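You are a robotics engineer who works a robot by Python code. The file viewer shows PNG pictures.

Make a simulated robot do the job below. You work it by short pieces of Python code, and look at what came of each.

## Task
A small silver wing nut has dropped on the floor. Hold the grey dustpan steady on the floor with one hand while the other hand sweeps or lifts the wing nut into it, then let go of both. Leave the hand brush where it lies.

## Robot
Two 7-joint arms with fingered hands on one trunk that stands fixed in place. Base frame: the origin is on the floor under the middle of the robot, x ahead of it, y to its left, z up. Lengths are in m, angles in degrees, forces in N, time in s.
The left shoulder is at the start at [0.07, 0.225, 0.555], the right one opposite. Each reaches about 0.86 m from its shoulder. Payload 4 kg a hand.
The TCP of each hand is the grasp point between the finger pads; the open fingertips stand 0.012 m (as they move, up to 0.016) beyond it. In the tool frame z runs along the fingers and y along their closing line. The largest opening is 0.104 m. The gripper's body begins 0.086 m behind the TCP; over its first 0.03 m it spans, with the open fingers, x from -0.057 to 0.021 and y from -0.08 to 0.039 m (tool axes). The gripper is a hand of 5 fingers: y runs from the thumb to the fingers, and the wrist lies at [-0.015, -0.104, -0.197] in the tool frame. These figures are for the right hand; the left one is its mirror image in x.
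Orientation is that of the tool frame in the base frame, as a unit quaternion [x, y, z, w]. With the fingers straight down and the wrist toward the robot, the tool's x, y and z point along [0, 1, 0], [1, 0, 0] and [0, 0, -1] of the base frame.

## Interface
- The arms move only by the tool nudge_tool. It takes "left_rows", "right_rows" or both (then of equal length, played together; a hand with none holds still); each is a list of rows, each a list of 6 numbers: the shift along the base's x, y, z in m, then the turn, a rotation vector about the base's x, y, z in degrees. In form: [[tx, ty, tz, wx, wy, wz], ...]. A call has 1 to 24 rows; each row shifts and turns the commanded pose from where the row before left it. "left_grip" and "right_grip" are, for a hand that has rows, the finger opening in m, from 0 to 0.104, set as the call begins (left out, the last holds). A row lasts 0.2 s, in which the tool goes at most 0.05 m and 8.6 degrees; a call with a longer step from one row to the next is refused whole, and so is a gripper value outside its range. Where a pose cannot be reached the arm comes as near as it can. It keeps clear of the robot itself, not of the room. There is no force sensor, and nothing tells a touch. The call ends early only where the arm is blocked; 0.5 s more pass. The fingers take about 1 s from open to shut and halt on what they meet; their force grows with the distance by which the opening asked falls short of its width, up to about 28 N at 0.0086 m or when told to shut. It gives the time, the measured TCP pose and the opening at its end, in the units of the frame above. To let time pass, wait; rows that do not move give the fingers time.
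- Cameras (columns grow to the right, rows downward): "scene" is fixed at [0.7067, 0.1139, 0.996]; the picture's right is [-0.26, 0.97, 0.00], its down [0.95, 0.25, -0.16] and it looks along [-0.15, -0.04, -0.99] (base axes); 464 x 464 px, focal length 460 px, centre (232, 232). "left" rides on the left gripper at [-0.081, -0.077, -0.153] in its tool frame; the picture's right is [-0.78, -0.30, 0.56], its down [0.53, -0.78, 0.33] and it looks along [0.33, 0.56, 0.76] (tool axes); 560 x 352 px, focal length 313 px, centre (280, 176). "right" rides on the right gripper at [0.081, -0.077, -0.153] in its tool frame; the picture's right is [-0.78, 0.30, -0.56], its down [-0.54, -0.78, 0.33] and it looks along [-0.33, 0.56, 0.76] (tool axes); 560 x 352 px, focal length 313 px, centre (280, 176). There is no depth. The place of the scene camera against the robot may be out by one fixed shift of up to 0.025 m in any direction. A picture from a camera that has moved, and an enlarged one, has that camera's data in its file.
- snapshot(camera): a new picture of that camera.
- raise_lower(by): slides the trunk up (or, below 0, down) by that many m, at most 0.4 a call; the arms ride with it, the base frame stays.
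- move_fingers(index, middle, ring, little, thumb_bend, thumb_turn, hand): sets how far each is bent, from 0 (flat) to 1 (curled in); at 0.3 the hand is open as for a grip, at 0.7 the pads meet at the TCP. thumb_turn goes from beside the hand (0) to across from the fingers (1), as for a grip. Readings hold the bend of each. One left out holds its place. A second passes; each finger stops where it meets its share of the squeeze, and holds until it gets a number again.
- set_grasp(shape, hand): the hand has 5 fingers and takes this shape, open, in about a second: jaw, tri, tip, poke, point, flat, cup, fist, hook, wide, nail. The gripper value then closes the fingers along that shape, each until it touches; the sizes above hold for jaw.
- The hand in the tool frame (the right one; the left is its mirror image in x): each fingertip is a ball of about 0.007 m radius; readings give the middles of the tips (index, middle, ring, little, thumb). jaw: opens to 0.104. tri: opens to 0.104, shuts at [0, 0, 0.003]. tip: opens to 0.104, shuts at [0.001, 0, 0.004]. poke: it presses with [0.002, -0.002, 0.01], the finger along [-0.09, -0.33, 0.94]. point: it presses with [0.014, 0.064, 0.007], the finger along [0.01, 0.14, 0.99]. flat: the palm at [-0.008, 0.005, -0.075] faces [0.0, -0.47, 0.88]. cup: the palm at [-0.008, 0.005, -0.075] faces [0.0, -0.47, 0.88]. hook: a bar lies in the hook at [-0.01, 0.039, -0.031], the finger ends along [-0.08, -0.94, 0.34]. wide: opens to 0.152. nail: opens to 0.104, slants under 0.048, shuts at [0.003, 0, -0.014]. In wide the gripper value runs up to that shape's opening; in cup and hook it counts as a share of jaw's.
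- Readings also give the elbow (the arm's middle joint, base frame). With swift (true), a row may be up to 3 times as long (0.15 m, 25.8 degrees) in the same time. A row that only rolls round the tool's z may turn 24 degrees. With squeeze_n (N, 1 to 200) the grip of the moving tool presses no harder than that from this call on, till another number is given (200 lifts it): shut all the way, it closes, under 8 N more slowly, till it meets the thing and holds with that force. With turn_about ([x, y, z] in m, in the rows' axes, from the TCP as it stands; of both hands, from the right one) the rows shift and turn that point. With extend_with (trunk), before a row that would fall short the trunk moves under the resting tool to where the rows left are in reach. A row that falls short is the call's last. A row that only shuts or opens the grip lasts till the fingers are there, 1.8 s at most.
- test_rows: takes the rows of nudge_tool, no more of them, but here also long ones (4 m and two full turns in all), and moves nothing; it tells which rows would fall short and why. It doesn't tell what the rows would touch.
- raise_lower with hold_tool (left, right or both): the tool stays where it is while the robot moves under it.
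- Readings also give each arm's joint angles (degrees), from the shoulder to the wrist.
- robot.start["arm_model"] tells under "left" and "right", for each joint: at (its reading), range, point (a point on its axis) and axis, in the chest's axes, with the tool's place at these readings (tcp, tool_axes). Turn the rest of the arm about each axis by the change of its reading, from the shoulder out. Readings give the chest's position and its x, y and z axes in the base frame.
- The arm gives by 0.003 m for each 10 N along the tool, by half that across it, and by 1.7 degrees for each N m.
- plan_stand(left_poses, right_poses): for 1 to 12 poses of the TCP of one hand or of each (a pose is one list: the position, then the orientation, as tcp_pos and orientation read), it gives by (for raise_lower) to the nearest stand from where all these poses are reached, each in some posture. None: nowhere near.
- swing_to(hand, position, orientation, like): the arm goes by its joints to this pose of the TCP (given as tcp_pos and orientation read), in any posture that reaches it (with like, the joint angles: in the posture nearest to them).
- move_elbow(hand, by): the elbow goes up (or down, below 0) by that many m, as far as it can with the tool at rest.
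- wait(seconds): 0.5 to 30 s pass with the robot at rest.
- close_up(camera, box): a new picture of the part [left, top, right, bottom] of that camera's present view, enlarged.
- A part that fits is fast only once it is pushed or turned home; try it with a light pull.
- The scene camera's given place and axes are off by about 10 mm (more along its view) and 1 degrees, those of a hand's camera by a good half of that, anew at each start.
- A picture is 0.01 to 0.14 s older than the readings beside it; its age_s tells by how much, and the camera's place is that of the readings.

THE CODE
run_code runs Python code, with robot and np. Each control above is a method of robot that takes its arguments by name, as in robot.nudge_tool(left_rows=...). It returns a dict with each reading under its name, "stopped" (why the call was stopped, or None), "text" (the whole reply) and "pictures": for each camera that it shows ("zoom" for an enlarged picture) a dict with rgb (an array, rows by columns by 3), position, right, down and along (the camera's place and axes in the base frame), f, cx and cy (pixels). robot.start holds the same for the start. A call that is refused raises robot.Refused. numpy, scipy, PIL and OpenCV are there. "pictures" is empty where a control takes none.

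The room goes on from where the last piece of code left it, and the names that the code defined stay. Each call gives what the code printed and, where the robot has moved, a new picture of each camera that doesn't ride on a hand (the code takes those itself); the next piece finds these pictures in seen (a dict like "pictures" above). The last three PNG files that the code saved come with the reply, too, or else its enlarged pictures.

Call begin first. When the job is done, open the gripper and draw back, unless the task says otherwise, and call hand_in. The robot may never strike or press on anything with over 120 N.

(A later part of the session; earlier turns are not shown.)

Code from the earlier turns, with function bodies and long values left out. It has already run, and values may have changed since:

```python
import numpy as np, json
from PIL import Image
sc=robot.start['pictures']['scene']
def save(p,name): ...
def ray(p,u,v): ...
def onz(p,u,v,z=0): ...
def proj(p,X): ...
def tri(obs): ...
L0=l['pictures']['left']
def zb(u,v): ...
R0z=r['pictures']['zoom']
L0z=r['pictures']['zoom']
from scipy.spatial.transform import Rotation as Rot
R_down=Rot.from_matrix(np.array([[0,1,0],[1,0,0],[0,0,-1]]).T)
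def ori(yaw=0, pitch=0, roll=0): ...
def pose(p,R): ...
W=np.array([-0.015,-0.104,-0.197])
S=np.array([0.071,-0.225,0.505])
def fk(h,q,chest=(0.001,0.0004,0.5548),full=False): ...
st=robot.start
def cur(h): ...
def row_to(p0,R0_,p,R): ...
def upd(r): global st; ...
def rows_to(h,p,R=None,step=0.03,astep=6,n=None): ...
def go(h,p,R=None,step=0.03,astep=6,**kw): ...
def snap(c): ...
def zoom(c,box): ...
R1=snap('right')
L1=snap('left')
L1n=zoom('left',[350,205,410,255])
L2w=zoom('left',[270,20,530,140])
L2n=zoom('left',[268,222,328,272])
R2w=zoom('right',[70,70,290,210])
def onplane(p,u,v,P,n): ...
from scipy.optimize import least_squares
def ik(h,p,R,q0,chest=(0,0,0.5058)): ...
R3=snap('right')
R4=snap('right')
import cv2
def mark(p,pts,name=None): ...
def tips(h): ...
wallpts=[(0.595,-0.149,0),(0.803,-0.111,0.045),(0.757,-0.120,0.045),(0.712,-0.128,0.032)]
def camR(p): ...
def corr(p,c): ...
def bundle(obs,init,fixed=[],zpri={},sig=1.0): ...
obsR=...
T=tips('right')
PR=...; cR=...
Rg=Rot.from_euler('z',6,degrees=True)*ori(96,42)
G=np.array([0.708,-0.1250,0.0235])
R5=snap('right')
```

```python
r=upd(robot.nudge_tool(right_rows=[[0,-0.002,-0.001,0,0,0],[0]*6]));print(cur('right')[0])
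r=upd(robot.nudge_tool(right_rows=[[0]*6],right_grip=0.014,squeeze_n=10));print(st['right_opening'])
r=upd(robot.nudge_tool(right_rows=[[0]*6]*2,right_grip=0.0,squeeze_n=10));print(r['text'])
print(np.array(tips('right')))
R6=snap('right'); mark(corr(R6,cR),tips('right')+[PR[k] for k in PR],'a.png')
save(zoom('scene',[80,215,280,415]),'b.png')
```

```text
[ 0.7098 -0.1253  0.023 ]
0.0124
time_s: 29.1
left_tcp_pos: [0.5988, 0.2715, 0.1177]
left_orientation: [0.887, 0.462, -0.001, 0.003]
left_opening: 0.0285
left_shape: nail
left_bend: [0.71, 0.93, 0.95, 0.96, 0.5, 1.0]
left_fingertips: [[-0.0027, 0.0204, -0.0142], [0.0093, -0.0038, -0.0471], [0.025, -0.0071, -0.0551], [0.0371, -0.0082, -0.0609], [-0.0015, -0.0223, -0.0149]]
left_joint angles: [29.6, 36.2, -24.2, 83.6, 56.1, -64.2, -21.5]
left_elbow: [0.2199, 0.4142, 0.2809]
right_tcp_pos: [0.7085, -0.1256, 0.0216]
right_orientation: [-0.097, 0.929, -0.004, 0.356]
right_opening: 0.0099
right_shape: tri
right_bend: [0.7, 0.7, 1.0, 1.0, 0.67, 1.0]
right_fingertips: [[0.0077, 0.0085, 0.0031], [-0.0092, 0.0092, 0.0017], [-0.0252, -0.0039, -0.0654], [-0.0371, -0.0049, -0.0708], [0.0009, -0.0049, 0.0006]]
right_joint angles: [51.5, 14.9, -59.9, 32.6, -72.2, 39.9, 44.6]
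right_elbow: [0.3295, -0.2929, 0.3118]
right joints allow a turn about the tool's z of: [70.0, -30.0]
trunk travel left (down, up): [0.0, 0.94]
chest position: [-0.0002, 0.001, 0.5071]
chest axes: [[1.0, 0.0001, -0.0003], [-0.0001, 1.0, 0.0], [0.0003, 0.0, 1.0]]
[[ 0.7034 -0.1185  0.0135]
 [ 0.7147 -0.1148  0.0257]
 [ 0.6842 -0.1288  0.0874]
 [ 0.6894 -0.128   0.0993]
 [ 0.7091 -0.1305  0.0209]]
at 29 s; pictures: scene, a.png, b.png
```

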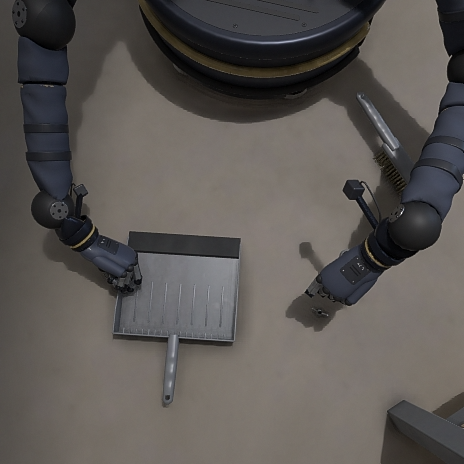

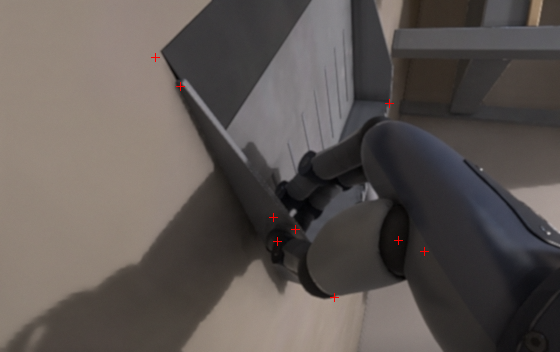

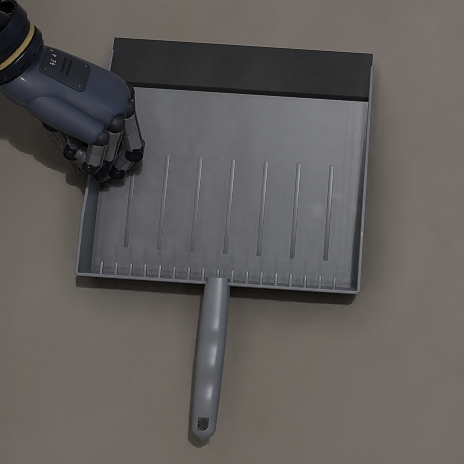

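```python
L4w=zoom('left',[270,20,530,140])
Image.fromarray(np.vstack([L2w['rgb'],L4w['rgb']])).save('a.png')
Rn=ori(-6,0)
go('left',(0.655,0.286,0.09),Rn)
L5=snap('left'); T5=tips('left')
u,v=proj(L5,(0.657,0.286,0.008)); L5n=zoom('left',[u-48,v-30,u+48,v+30]); save(L5n,'b.png')
mark(L5,T5+[(0.657,0.286,0.008)],'c.png')
print(st['right_tcp_pos'],st['right_opening'])
```

```text
left [0.6533 0.2868 0.091 ] rot err [-0.2299  0.2554 -0.0851] open 0.0285 chest [-0.0002, 0.001, 0.5071] q [32.7, 27.3, -23.9, 74.4, 30.1, -60.4, 7.9]
[0.7086, -0.1256, 0.022] 0.0083
at 31 s; pictures: scene, a.png, b.png, c.png
```

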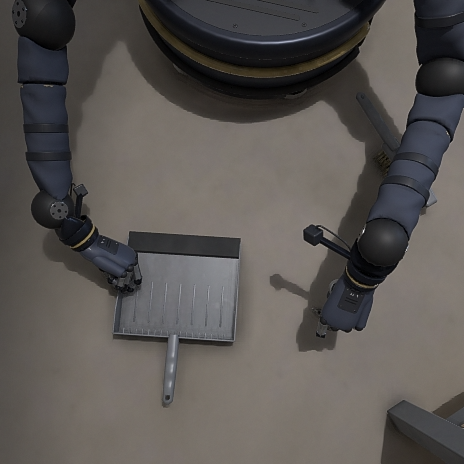

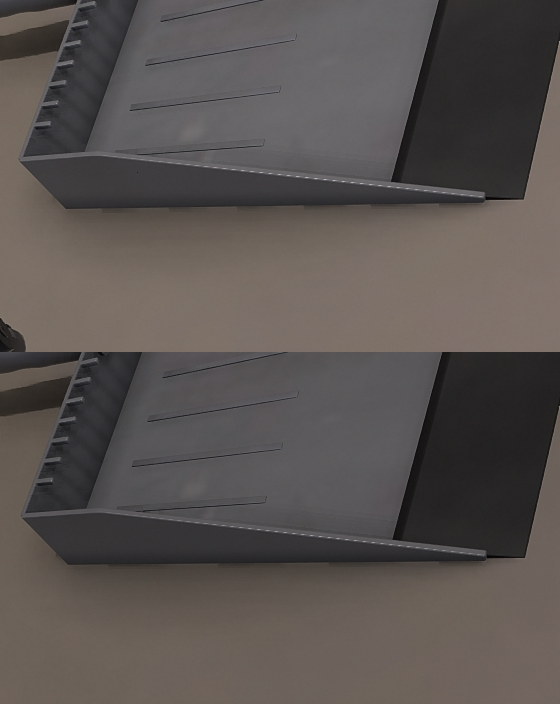

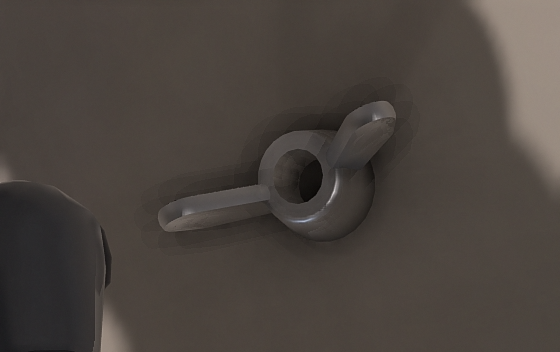

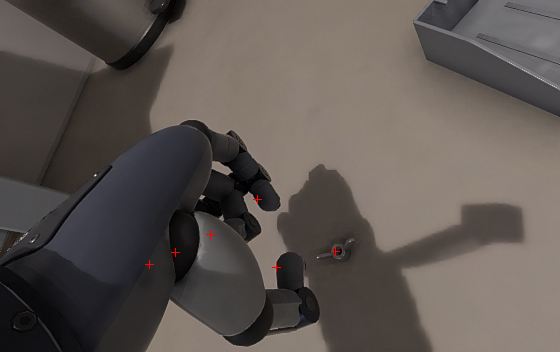

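```python
L5t=zoom('left',[220,170,400,290]); mark(L5t,T5,'a.png')
go('left',(0.657,0.284,0.045),Rn)
L6=snap('left'); T6=tips('left')
L6t=zoom('left',[220,170,400,290]); mark(L6t,T6,'b.png')
print({k:v for k,v in L6t.items() if k!='rgb'})
save(zoom('scene',[290,275,370,355]),'c.png')
```

```text
left [0.6588 0.2837 0.0455] rot err [-0.1703 -0.1534  0.1619] open 0.0285 chest [-0.0002, 0.001, 0.5071] q [32.7, 24.5, -24.8, 65.7, 29.7, -53.3, 5.2]
{'position': array([0.574 , 0.2099, 0.198 ]), 'right': array([-0.38  , -0.738 , -0.5577]), 'down': array([-0.7152,  0.6168, -0.3289]), 'along': array([ 0.5866,  0.2739, -0.7621]), 'f': 918.7, 'cx': 192.0, 'cy': 17.6, 'age_s': 0.019}
at 32 s; pictures: scene, a.png, b.png, c.png
```

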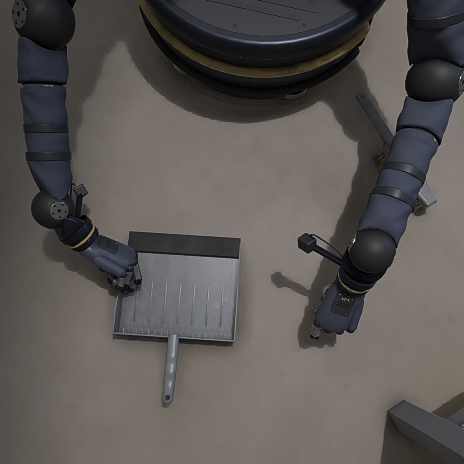

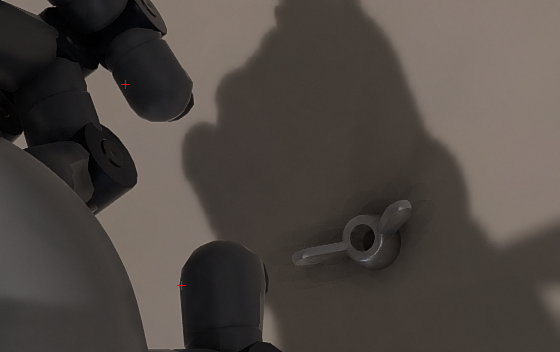

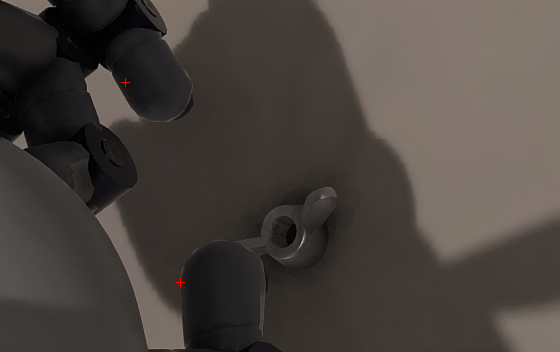

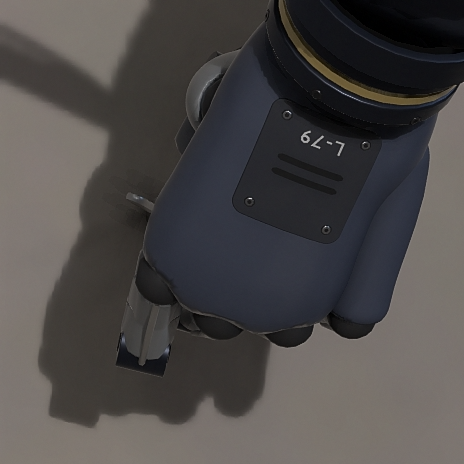

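```python
obsL=[('nut',L2n,260,179),('nut',L1n,282,180),('nut',L0z,281,166),('nut',L5n,297,176),('nut',L6t,283,231),
('A',L2n,297,66),('A',L1n,370,129),('A',L0z,334,128),('A',L5n,378,112),('A',L6t,322,197),
('B',L2n,160,264),('B',L1n,160,209),('B',L0z,210,182),('B',L5n,172,216),
('bl',L2w,20,160),('bl',L1,466,50),('bl',L0,451,63),
('bb',L2w,66,208),('bb',L1,471,79),('bb',L0,454,80)]
cL,PL=bundle(obsL,dict(nut=[0.657,0.286,0.01],A=[0.657,0.27,0.02],B=[0.657,0.3,0.02],bl=[0.757,0.13,0.046],bb=[0.757,0.13,0]),fixed=[(T6[0],L6t,159,89),(T6[4],L6t,223,281)]*4,zpri={'bb':(0.0,0.001),'bl':(0.046,0.001)})
for p,uv in [(L2n,(260,179)),(L1n,(282,180)),(L0z,(281,166)),(L5n,(297,176)),(L6t,(283,231))]: print(onz(corr(p,cL),*uv,PL['nut'][2]))
print(np.array(T6)[[0,4]], proj(corr(L6t,cL),T6[0]),proj(corr(L6t,cL),T6[4]))
d=PL['B']-PL['A'];print(np.degrees(np.arctan2(d[1],d[0])))
```

```text
cam [-0.0061 -0.0006 -0.0018] [ 0.0972 -0.3235  0.1771] rms 0.4574050971994855
nut [0.6604 0.2901 0.0078]
A [0.6573 0.2737 0.0177]
B [0.6615 0.3057 0.0186]
bl [0.7587 0.132  0.0462]
bb [0.758  0.1327 0.0001]
[0.6602 0.2903 0.0078]
[0.6599 0.2897 0.0078]
[0.66   0.2899 0.0078]
[0.6606 0.2908 0.0078]
[0.6605 0.2898 0.0078]
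[[0.6788 0.2788 0.0596]
 [0.6365 0.2846 0.0605]] [161.1891  86.0674] [220.2474 284.0371]
82.4511748724034
at 32 s; pictures: none, as the robot has not moved
```

```python
N=np.array([0.6603,0.2900,0.0])
Rn=ori(-7.5,0)
r=upd(robot.nudge_tool(left_rows=[[0]*6]*2,left_grip=0.025))
def mid(h='left'):
    T=tips(h); return (T[0]+T[4])/2
def center(zmid,n=3):
    P,R=cur('left'); m=mid()
    d=np.r_[N[:2]-m[:2],zmid-m[2]]
    w=np.degrees((Rn*R.inv()).as_rotvec())
    r=upd(robot.nudge_tool(left_rows=[list(map(float,np.r_[d,w]/n))]*n+[[0]*6]))
    print('mid',mid(),'tcp',cur('left')[0],'open',st['left_opening'],'rot',np.degrees((Rn*cur('left')[1].inv()).as_rotvec()))
center(0.035); center(0.016)
L7t=zoom('left',[220,170,400,290]); mark(corr(L7t,cL),tips('left')+[PL['nut']],'a.png')
print(np.array(tips('left')))
```

```text
mid [0.6587 0.2913 0.0343] tcp [0.6592 0.2929 0.0201] open 0.0249 rot [ 0.2265 -0.2583 -0.0442]
mid [0.6621 0.2886 0.0165] tcp [0.6627 0.2903 0.0024] open 0.0249 rot [-0.065   0.2479  0.0419]
[[0.6826 0.2859 0.0159]
 [0.6595 0.2996 0.0487]
 [0.6586 0.3153 0.0572]
 [0.6593 0.3274 0.0644]
 [0.6415 0.2914 0.0172]]
at 34 s; pictures: scene, a.png
```

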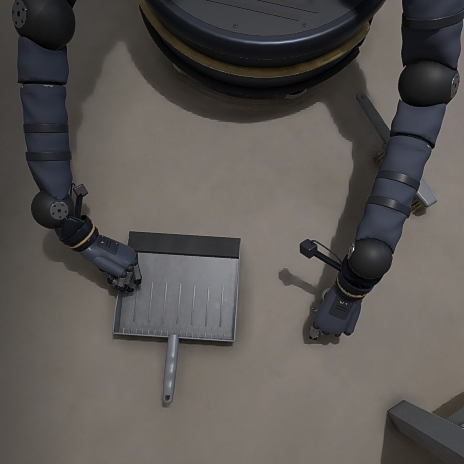

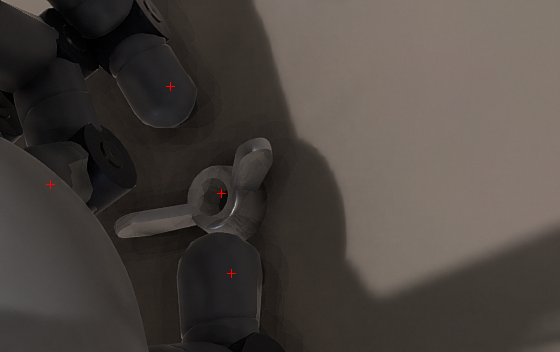

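```python
r=upd(robot.nudge_tool(left_rows=[[-0.0005,0.0008,-0.003,0,0,0],[-0.0005,0.0008,-0.003,0,0,0],[0,0,-0.003,0,0,0],[0]*6]))
print(mid(),cur('left')[0],st['left_opening'],st['left_fingertips'])
L8t=zoom('left',[220,170,400,290]); mark(corr(L8t,cL),tips('left')+[PL['nut']],'a.png')
```

```text
[0.6597 0.2909 0.0082] [ 0.6605  0.2926 -0.0059] 0.0248 [[-0.0018, 0.02, -0.0133], [0.0089, -0.0042, -0.0463], [0.0243, -0.0071, -0.0548], [0.0364, -0.008, -0.062], [-0.0017, -0.0211, -0.0149]]
at 35 s; pictures: scene, a.png
```

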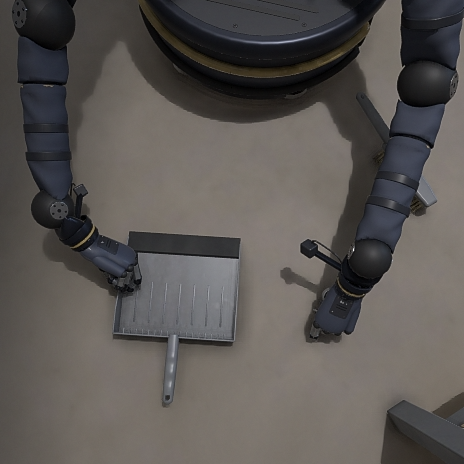

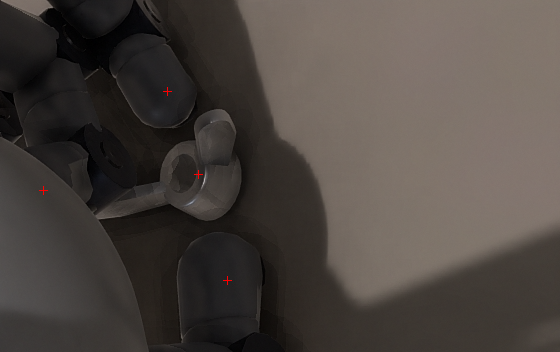

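```python
r=upd(robot.nudge_tool(left_rows=[[0,0,-0.001,0,0,0]]))
print(mid())
r=upd(robot.nudge_tool(left_rows=[[0]*6]*2,left_grip=0.0,squeeze_n=5))
print(mid(),st['left_opening'],st['left_fingertips'])
a=zoom('left',[220,170,400,290])
r=upd(robot.nudge_tool(left_rows=[[0,0,0.008,0,0,0]]*4))
print(mid(),st['left_opening'],st['left_fingertips'],st['right_opening'])
b=zoom('left',[220,170,400,290])
Image.fromarray(np.vstack([a['rgb'],b['rgb']])).save('a.png')
```

```text
[0.6598 0.2909 0.0078]
[0.6587 0.2903 0.0071] 0.01 [[-0.0023, 0.0108, -0.0128], [0.0084, -0.0029, -0.0466], [0.0243, -0.0071, -0.0548], [0.0364, -0.008, -0.062], [-0.0023, -0.0143, -0.0134]]
[0.6577 0.2905 0.0388] 0.0073 [[-0.0023, 0.0108, -0.0128], [0.0085, -0.0033, -0.0568], [0.0243, -0.0047, -0.0639], [0.037, -0.0057, -0.0697], [-0.0022, -0.0143, -0.015]] 0.0068
at 38 s; pictures: scene, a.png
```

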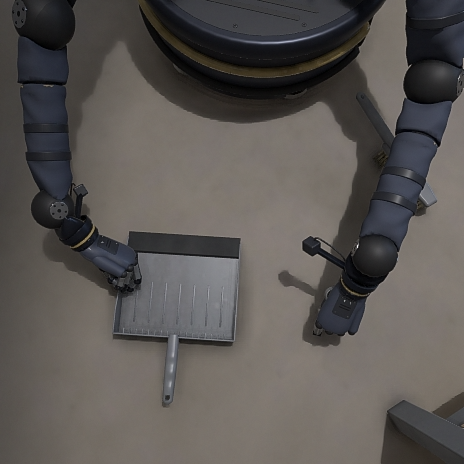

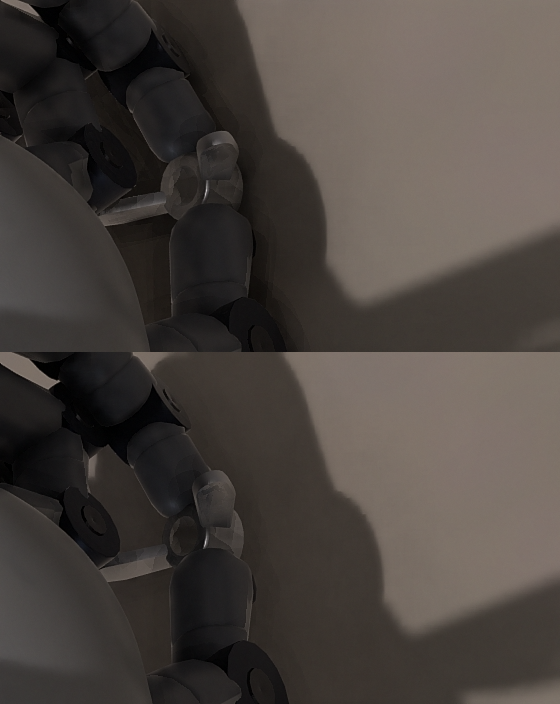

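```python
Rp=ori(-12,3)
Pp=np.array([0.678,0.040,0.0])
go('left',(0.659,0.29,0.085),Rn,step=0.012)
print(robot.test_rows(left_rows=[row_to(*cur('left'),Pp+[0,0,0.085],Rp),[0,0,-0.09,0,0,0]])['text'])
go('left',Pp+[0,0,0.085],Rp,step=0.016)
print(st['left_opening'],st['right_tcp_pos'],st['right_opening'],st['right_fingertips'])
L9=snap('left');mark(corr(L9,cL),[Pp+[0,0,0.003]],'a.png')
save(snap('right'),'b.png')
```

```text
left [0.659  0.2893 0.0843] rot err [ 0.0649 -0.2477 -0.0442] open 0.0072 chest [-0.0003, 0.0011, 0.5071] q [34.0, 26.8, -23.8, 70.7, 32.4, -58.7, 4.2]
every row is in reach
left fingertips at the last pose, as now bent (base frame): [[0.687, 0.035, 0.009], [0.674, 0.049, 0.052], [0.675, 0.066, 0.059], [0.677, 0.078, 0.064], [0.664, 0.041, 0.009]]
left [0.6787 0.0398 0.0847] rot err [-0.2511  0.0412  0.0114] open 0.0073 chest [-0.0002, 0.001, 0.5071] q [40.3, 1.4, -34.8, 61.8, 8.7, -58.1, 20.6]
0.0073 [0.7087, -0.1256, 0.0223] 0.0062 [[0.0088, 0.0088, 0.0028], [-0.0082, 0.0081, 0.0024], [-0.0252, -0.0039, -0.0654], [-0.0371, -0.0049, -0.0708], [0.0008, -0.0048, 0.0011]]
at 43 s; pictures: scene, a.png, b.png
```

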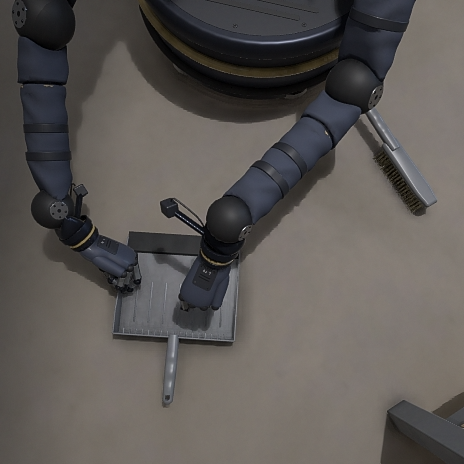

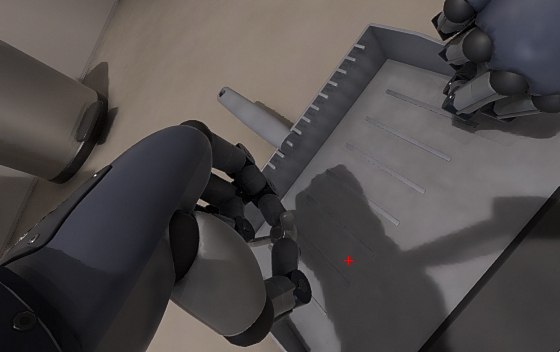

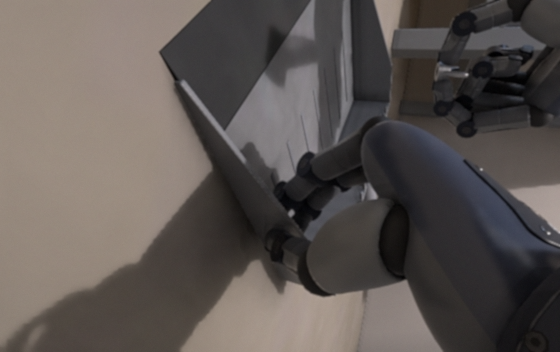

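```python
go('left',Pp+[0,0,0.008],Rp,step=0.01)
print(mid())
dz=0.0125-mid()[2]
r=upd(robot.nudge_tool(left_rows=[[0,0,float(dz/3),0,0,0]]*3+[[0]*6]))
print(mid(),st['left_opening'],st['left_fingertips'])
save(zoom('left',[220,170,400,290]),'a.png')
Rr_=snap('right');u,v=proj(corr(Rr_,cR),mid())
save(zoom('right',[u-64,max(0,v-40),u+64,max(0,v-40)+80]),'b.png')
```

```text
left [0.6778 0.0409 0.0081] rot err [0.3213 0.0624 0.0264] open 0.0073 chest [-0.0002, 0.001, 0.5071] q [39.5, -1.4, -35.1, 46.9, 7.1, -43.8, 20.6]
[0.6751 0.0393 0.0219]
[0.6762 0.0379 0.0123] 0.0073 [[-0.0023, 0.0108, -0.0128], [0.0085, -0.0033, -0.0568], [0.0243, -0.0047, -0.0639], [0.037, -0.0057, -0.0697], [-0.0018, -0.014, -0.015]]
at 46 s; pictures: scene, a.png, b.png
```

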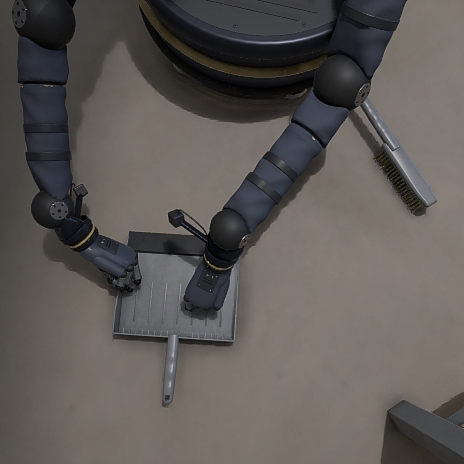

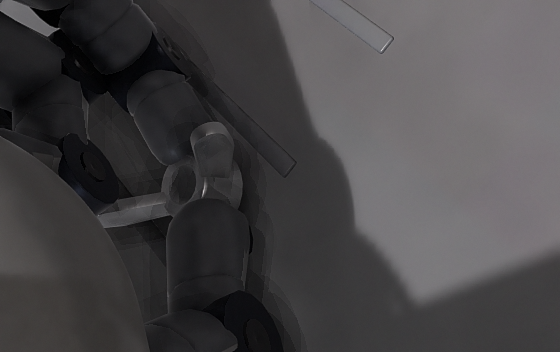

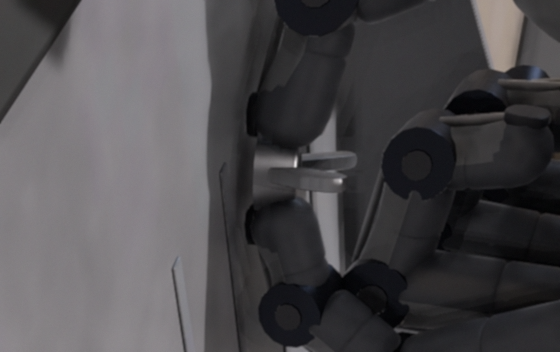

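```python
r=upd(robot.nudge_tool(left_rows=[[0,0,-0.001,0,0,0]]*2+[[0]*6]))
print(mid())
r=upd(robot.nudge_tool(left_rows=[[0]*6]*3,left_grip=0.026))
print(mid(),st['left_opening'])
a=zoom('left',[220,170,400,290])
r=upd(robot.nudge_tool(left_rows=[[0,0,0.008,0,0,0]]*4+[[0,0,0.02,0,0,0]]*4))
save(a,'a.png'); save(snap('left'),'b.png'); save(snap('right'),'c.png')
print(cur('left')[0],st['right_opening'])
```

```text
[0.6757 0.0378 0.0118]
[0.6767 0.0386 0.0127] 0.0276
[0.6782 0.0407 0.1056] 0.0068
at 51 s; pictures: scene, a.png, b.png, c.png
```

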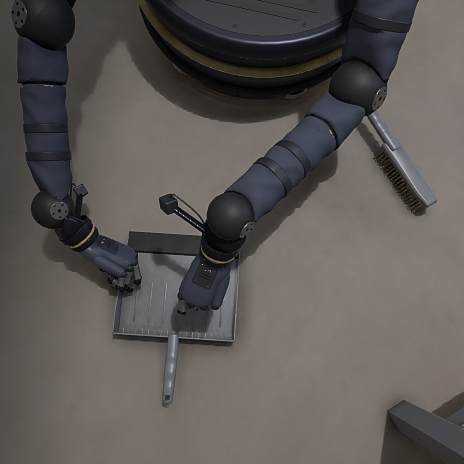

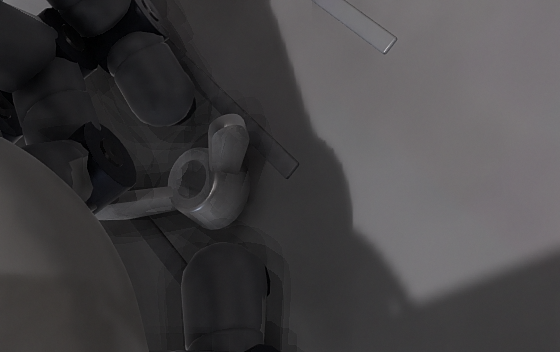

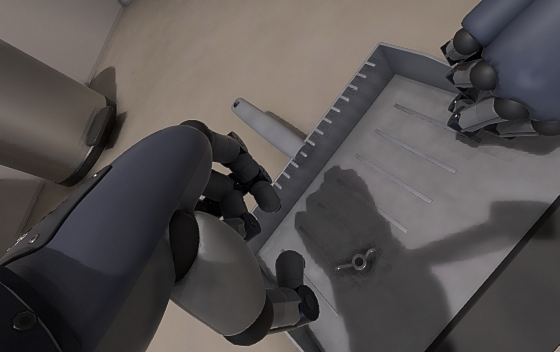

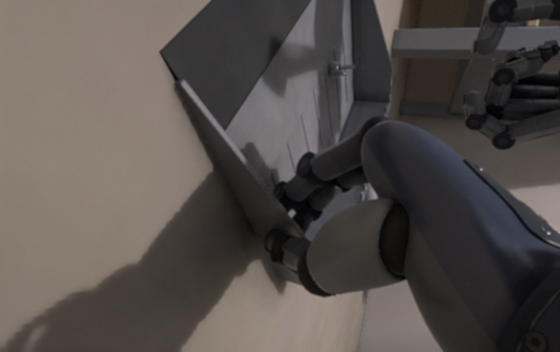

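```python
go('left',(0.56,0.27,0.28),R_down)
r=upd(robot.nudge_tool(right_rows=[[0]*6]*4,right_grip=0.036))
print(st['right_opening'],np.array(tips('right')))
save(snap('right'),'a.png')
r=upd(robot.nudge_tool(right_rows=[[-0.002,0,0.01,0,0,0]]*3+[[-0.005,0,0.02,0,0,0]]*3))
print(cur('right')[0])
save(snap('right'),'b.png')
```

```text
left [0.559  0.2693 0.283 ] rot err [ 0.1621  0.1621 -0.1621] open 0.0267 chest [-0.0004, 0.0007, 0.5057] q [35.8, 37.8, -19.3, 112.3, 34.9, -95.2, 28.7]
0.0367 [[ 0.7    -0.1015  0.0125]
 [ 0.7123 -0.0987  0.0233]
 [ 0.6908 -0.1302  0.0807]
 [ 0.6945 -0.13    0.0941]
 [ 0.7147 -0.1492  0.023 ]]
[ 0.6874 -0.1255  0.1113]
at 58 s; pictures: scene, a.png, b.png
```

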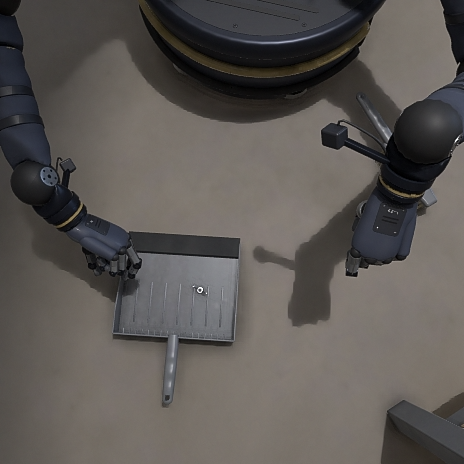

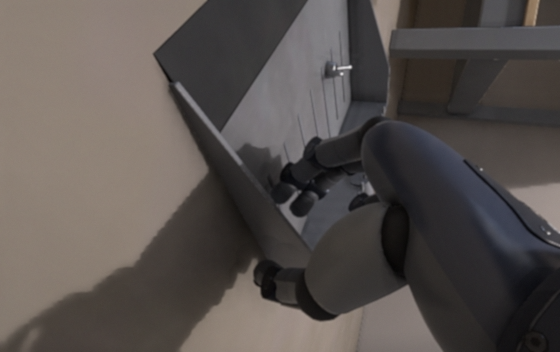

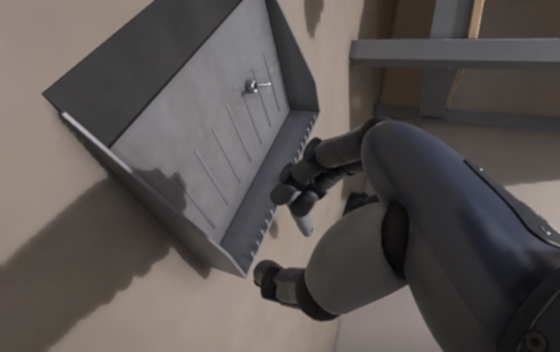

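```python
go('right',(0.62,-0.2,0.28),None,right_grip=0.104)
go('left',(0.52,0.36,0.32),R_down,left_grip=0.104)
r=upd(robot.wait(seconds=2))
save(zoom('scene',[80,215,280,415]),'a.png')
s2=snap('scene')
Image.fromarray(np.hstack([sc['rgb'],s2['rgb']])).save('b.png')
```

```text
right [ 0.6203 -0.1991  0.2779] rot err None open 0.1027 chest [-0.0004, 0.0007, 0.5057] q [65.2, 54.6, -66.3, 95.3, -83.5, 47.6, 93.8]
left [0.5223 0.3605 0.3208] rot err [-0.081  -0.081   0.3242] open 0.0971 chest [-0.0004, 0.0007, 0.5057] q [29.5, 50.0, -4.8, 114.7, 48.7, -95.4, 21.4]
at 64 s; pictures: scene, a.png, b.png
```

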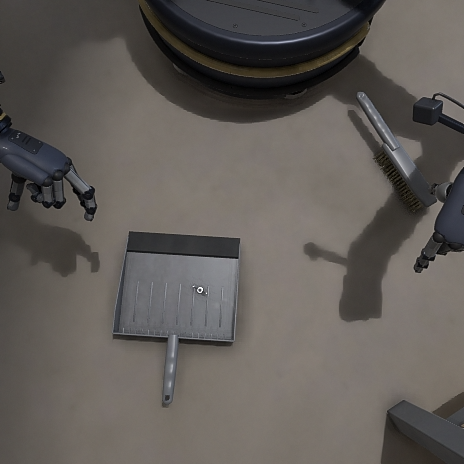

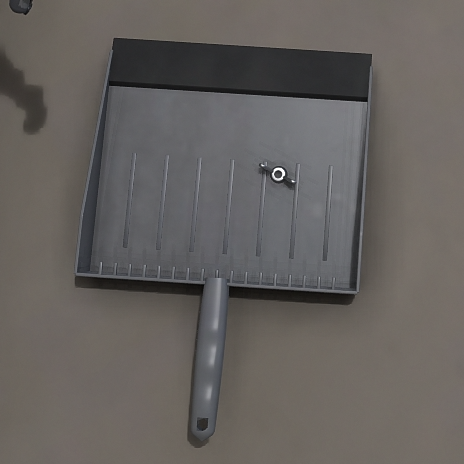

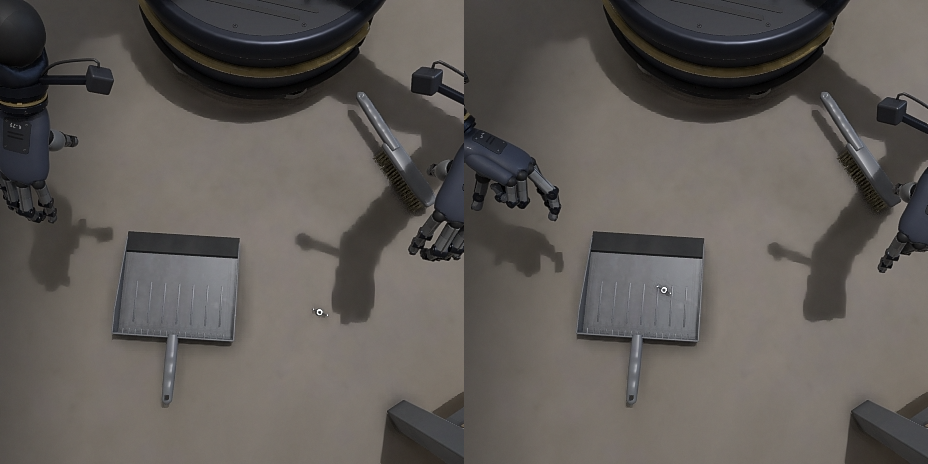

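Request:
hand_in()

```text
Handed in.
```

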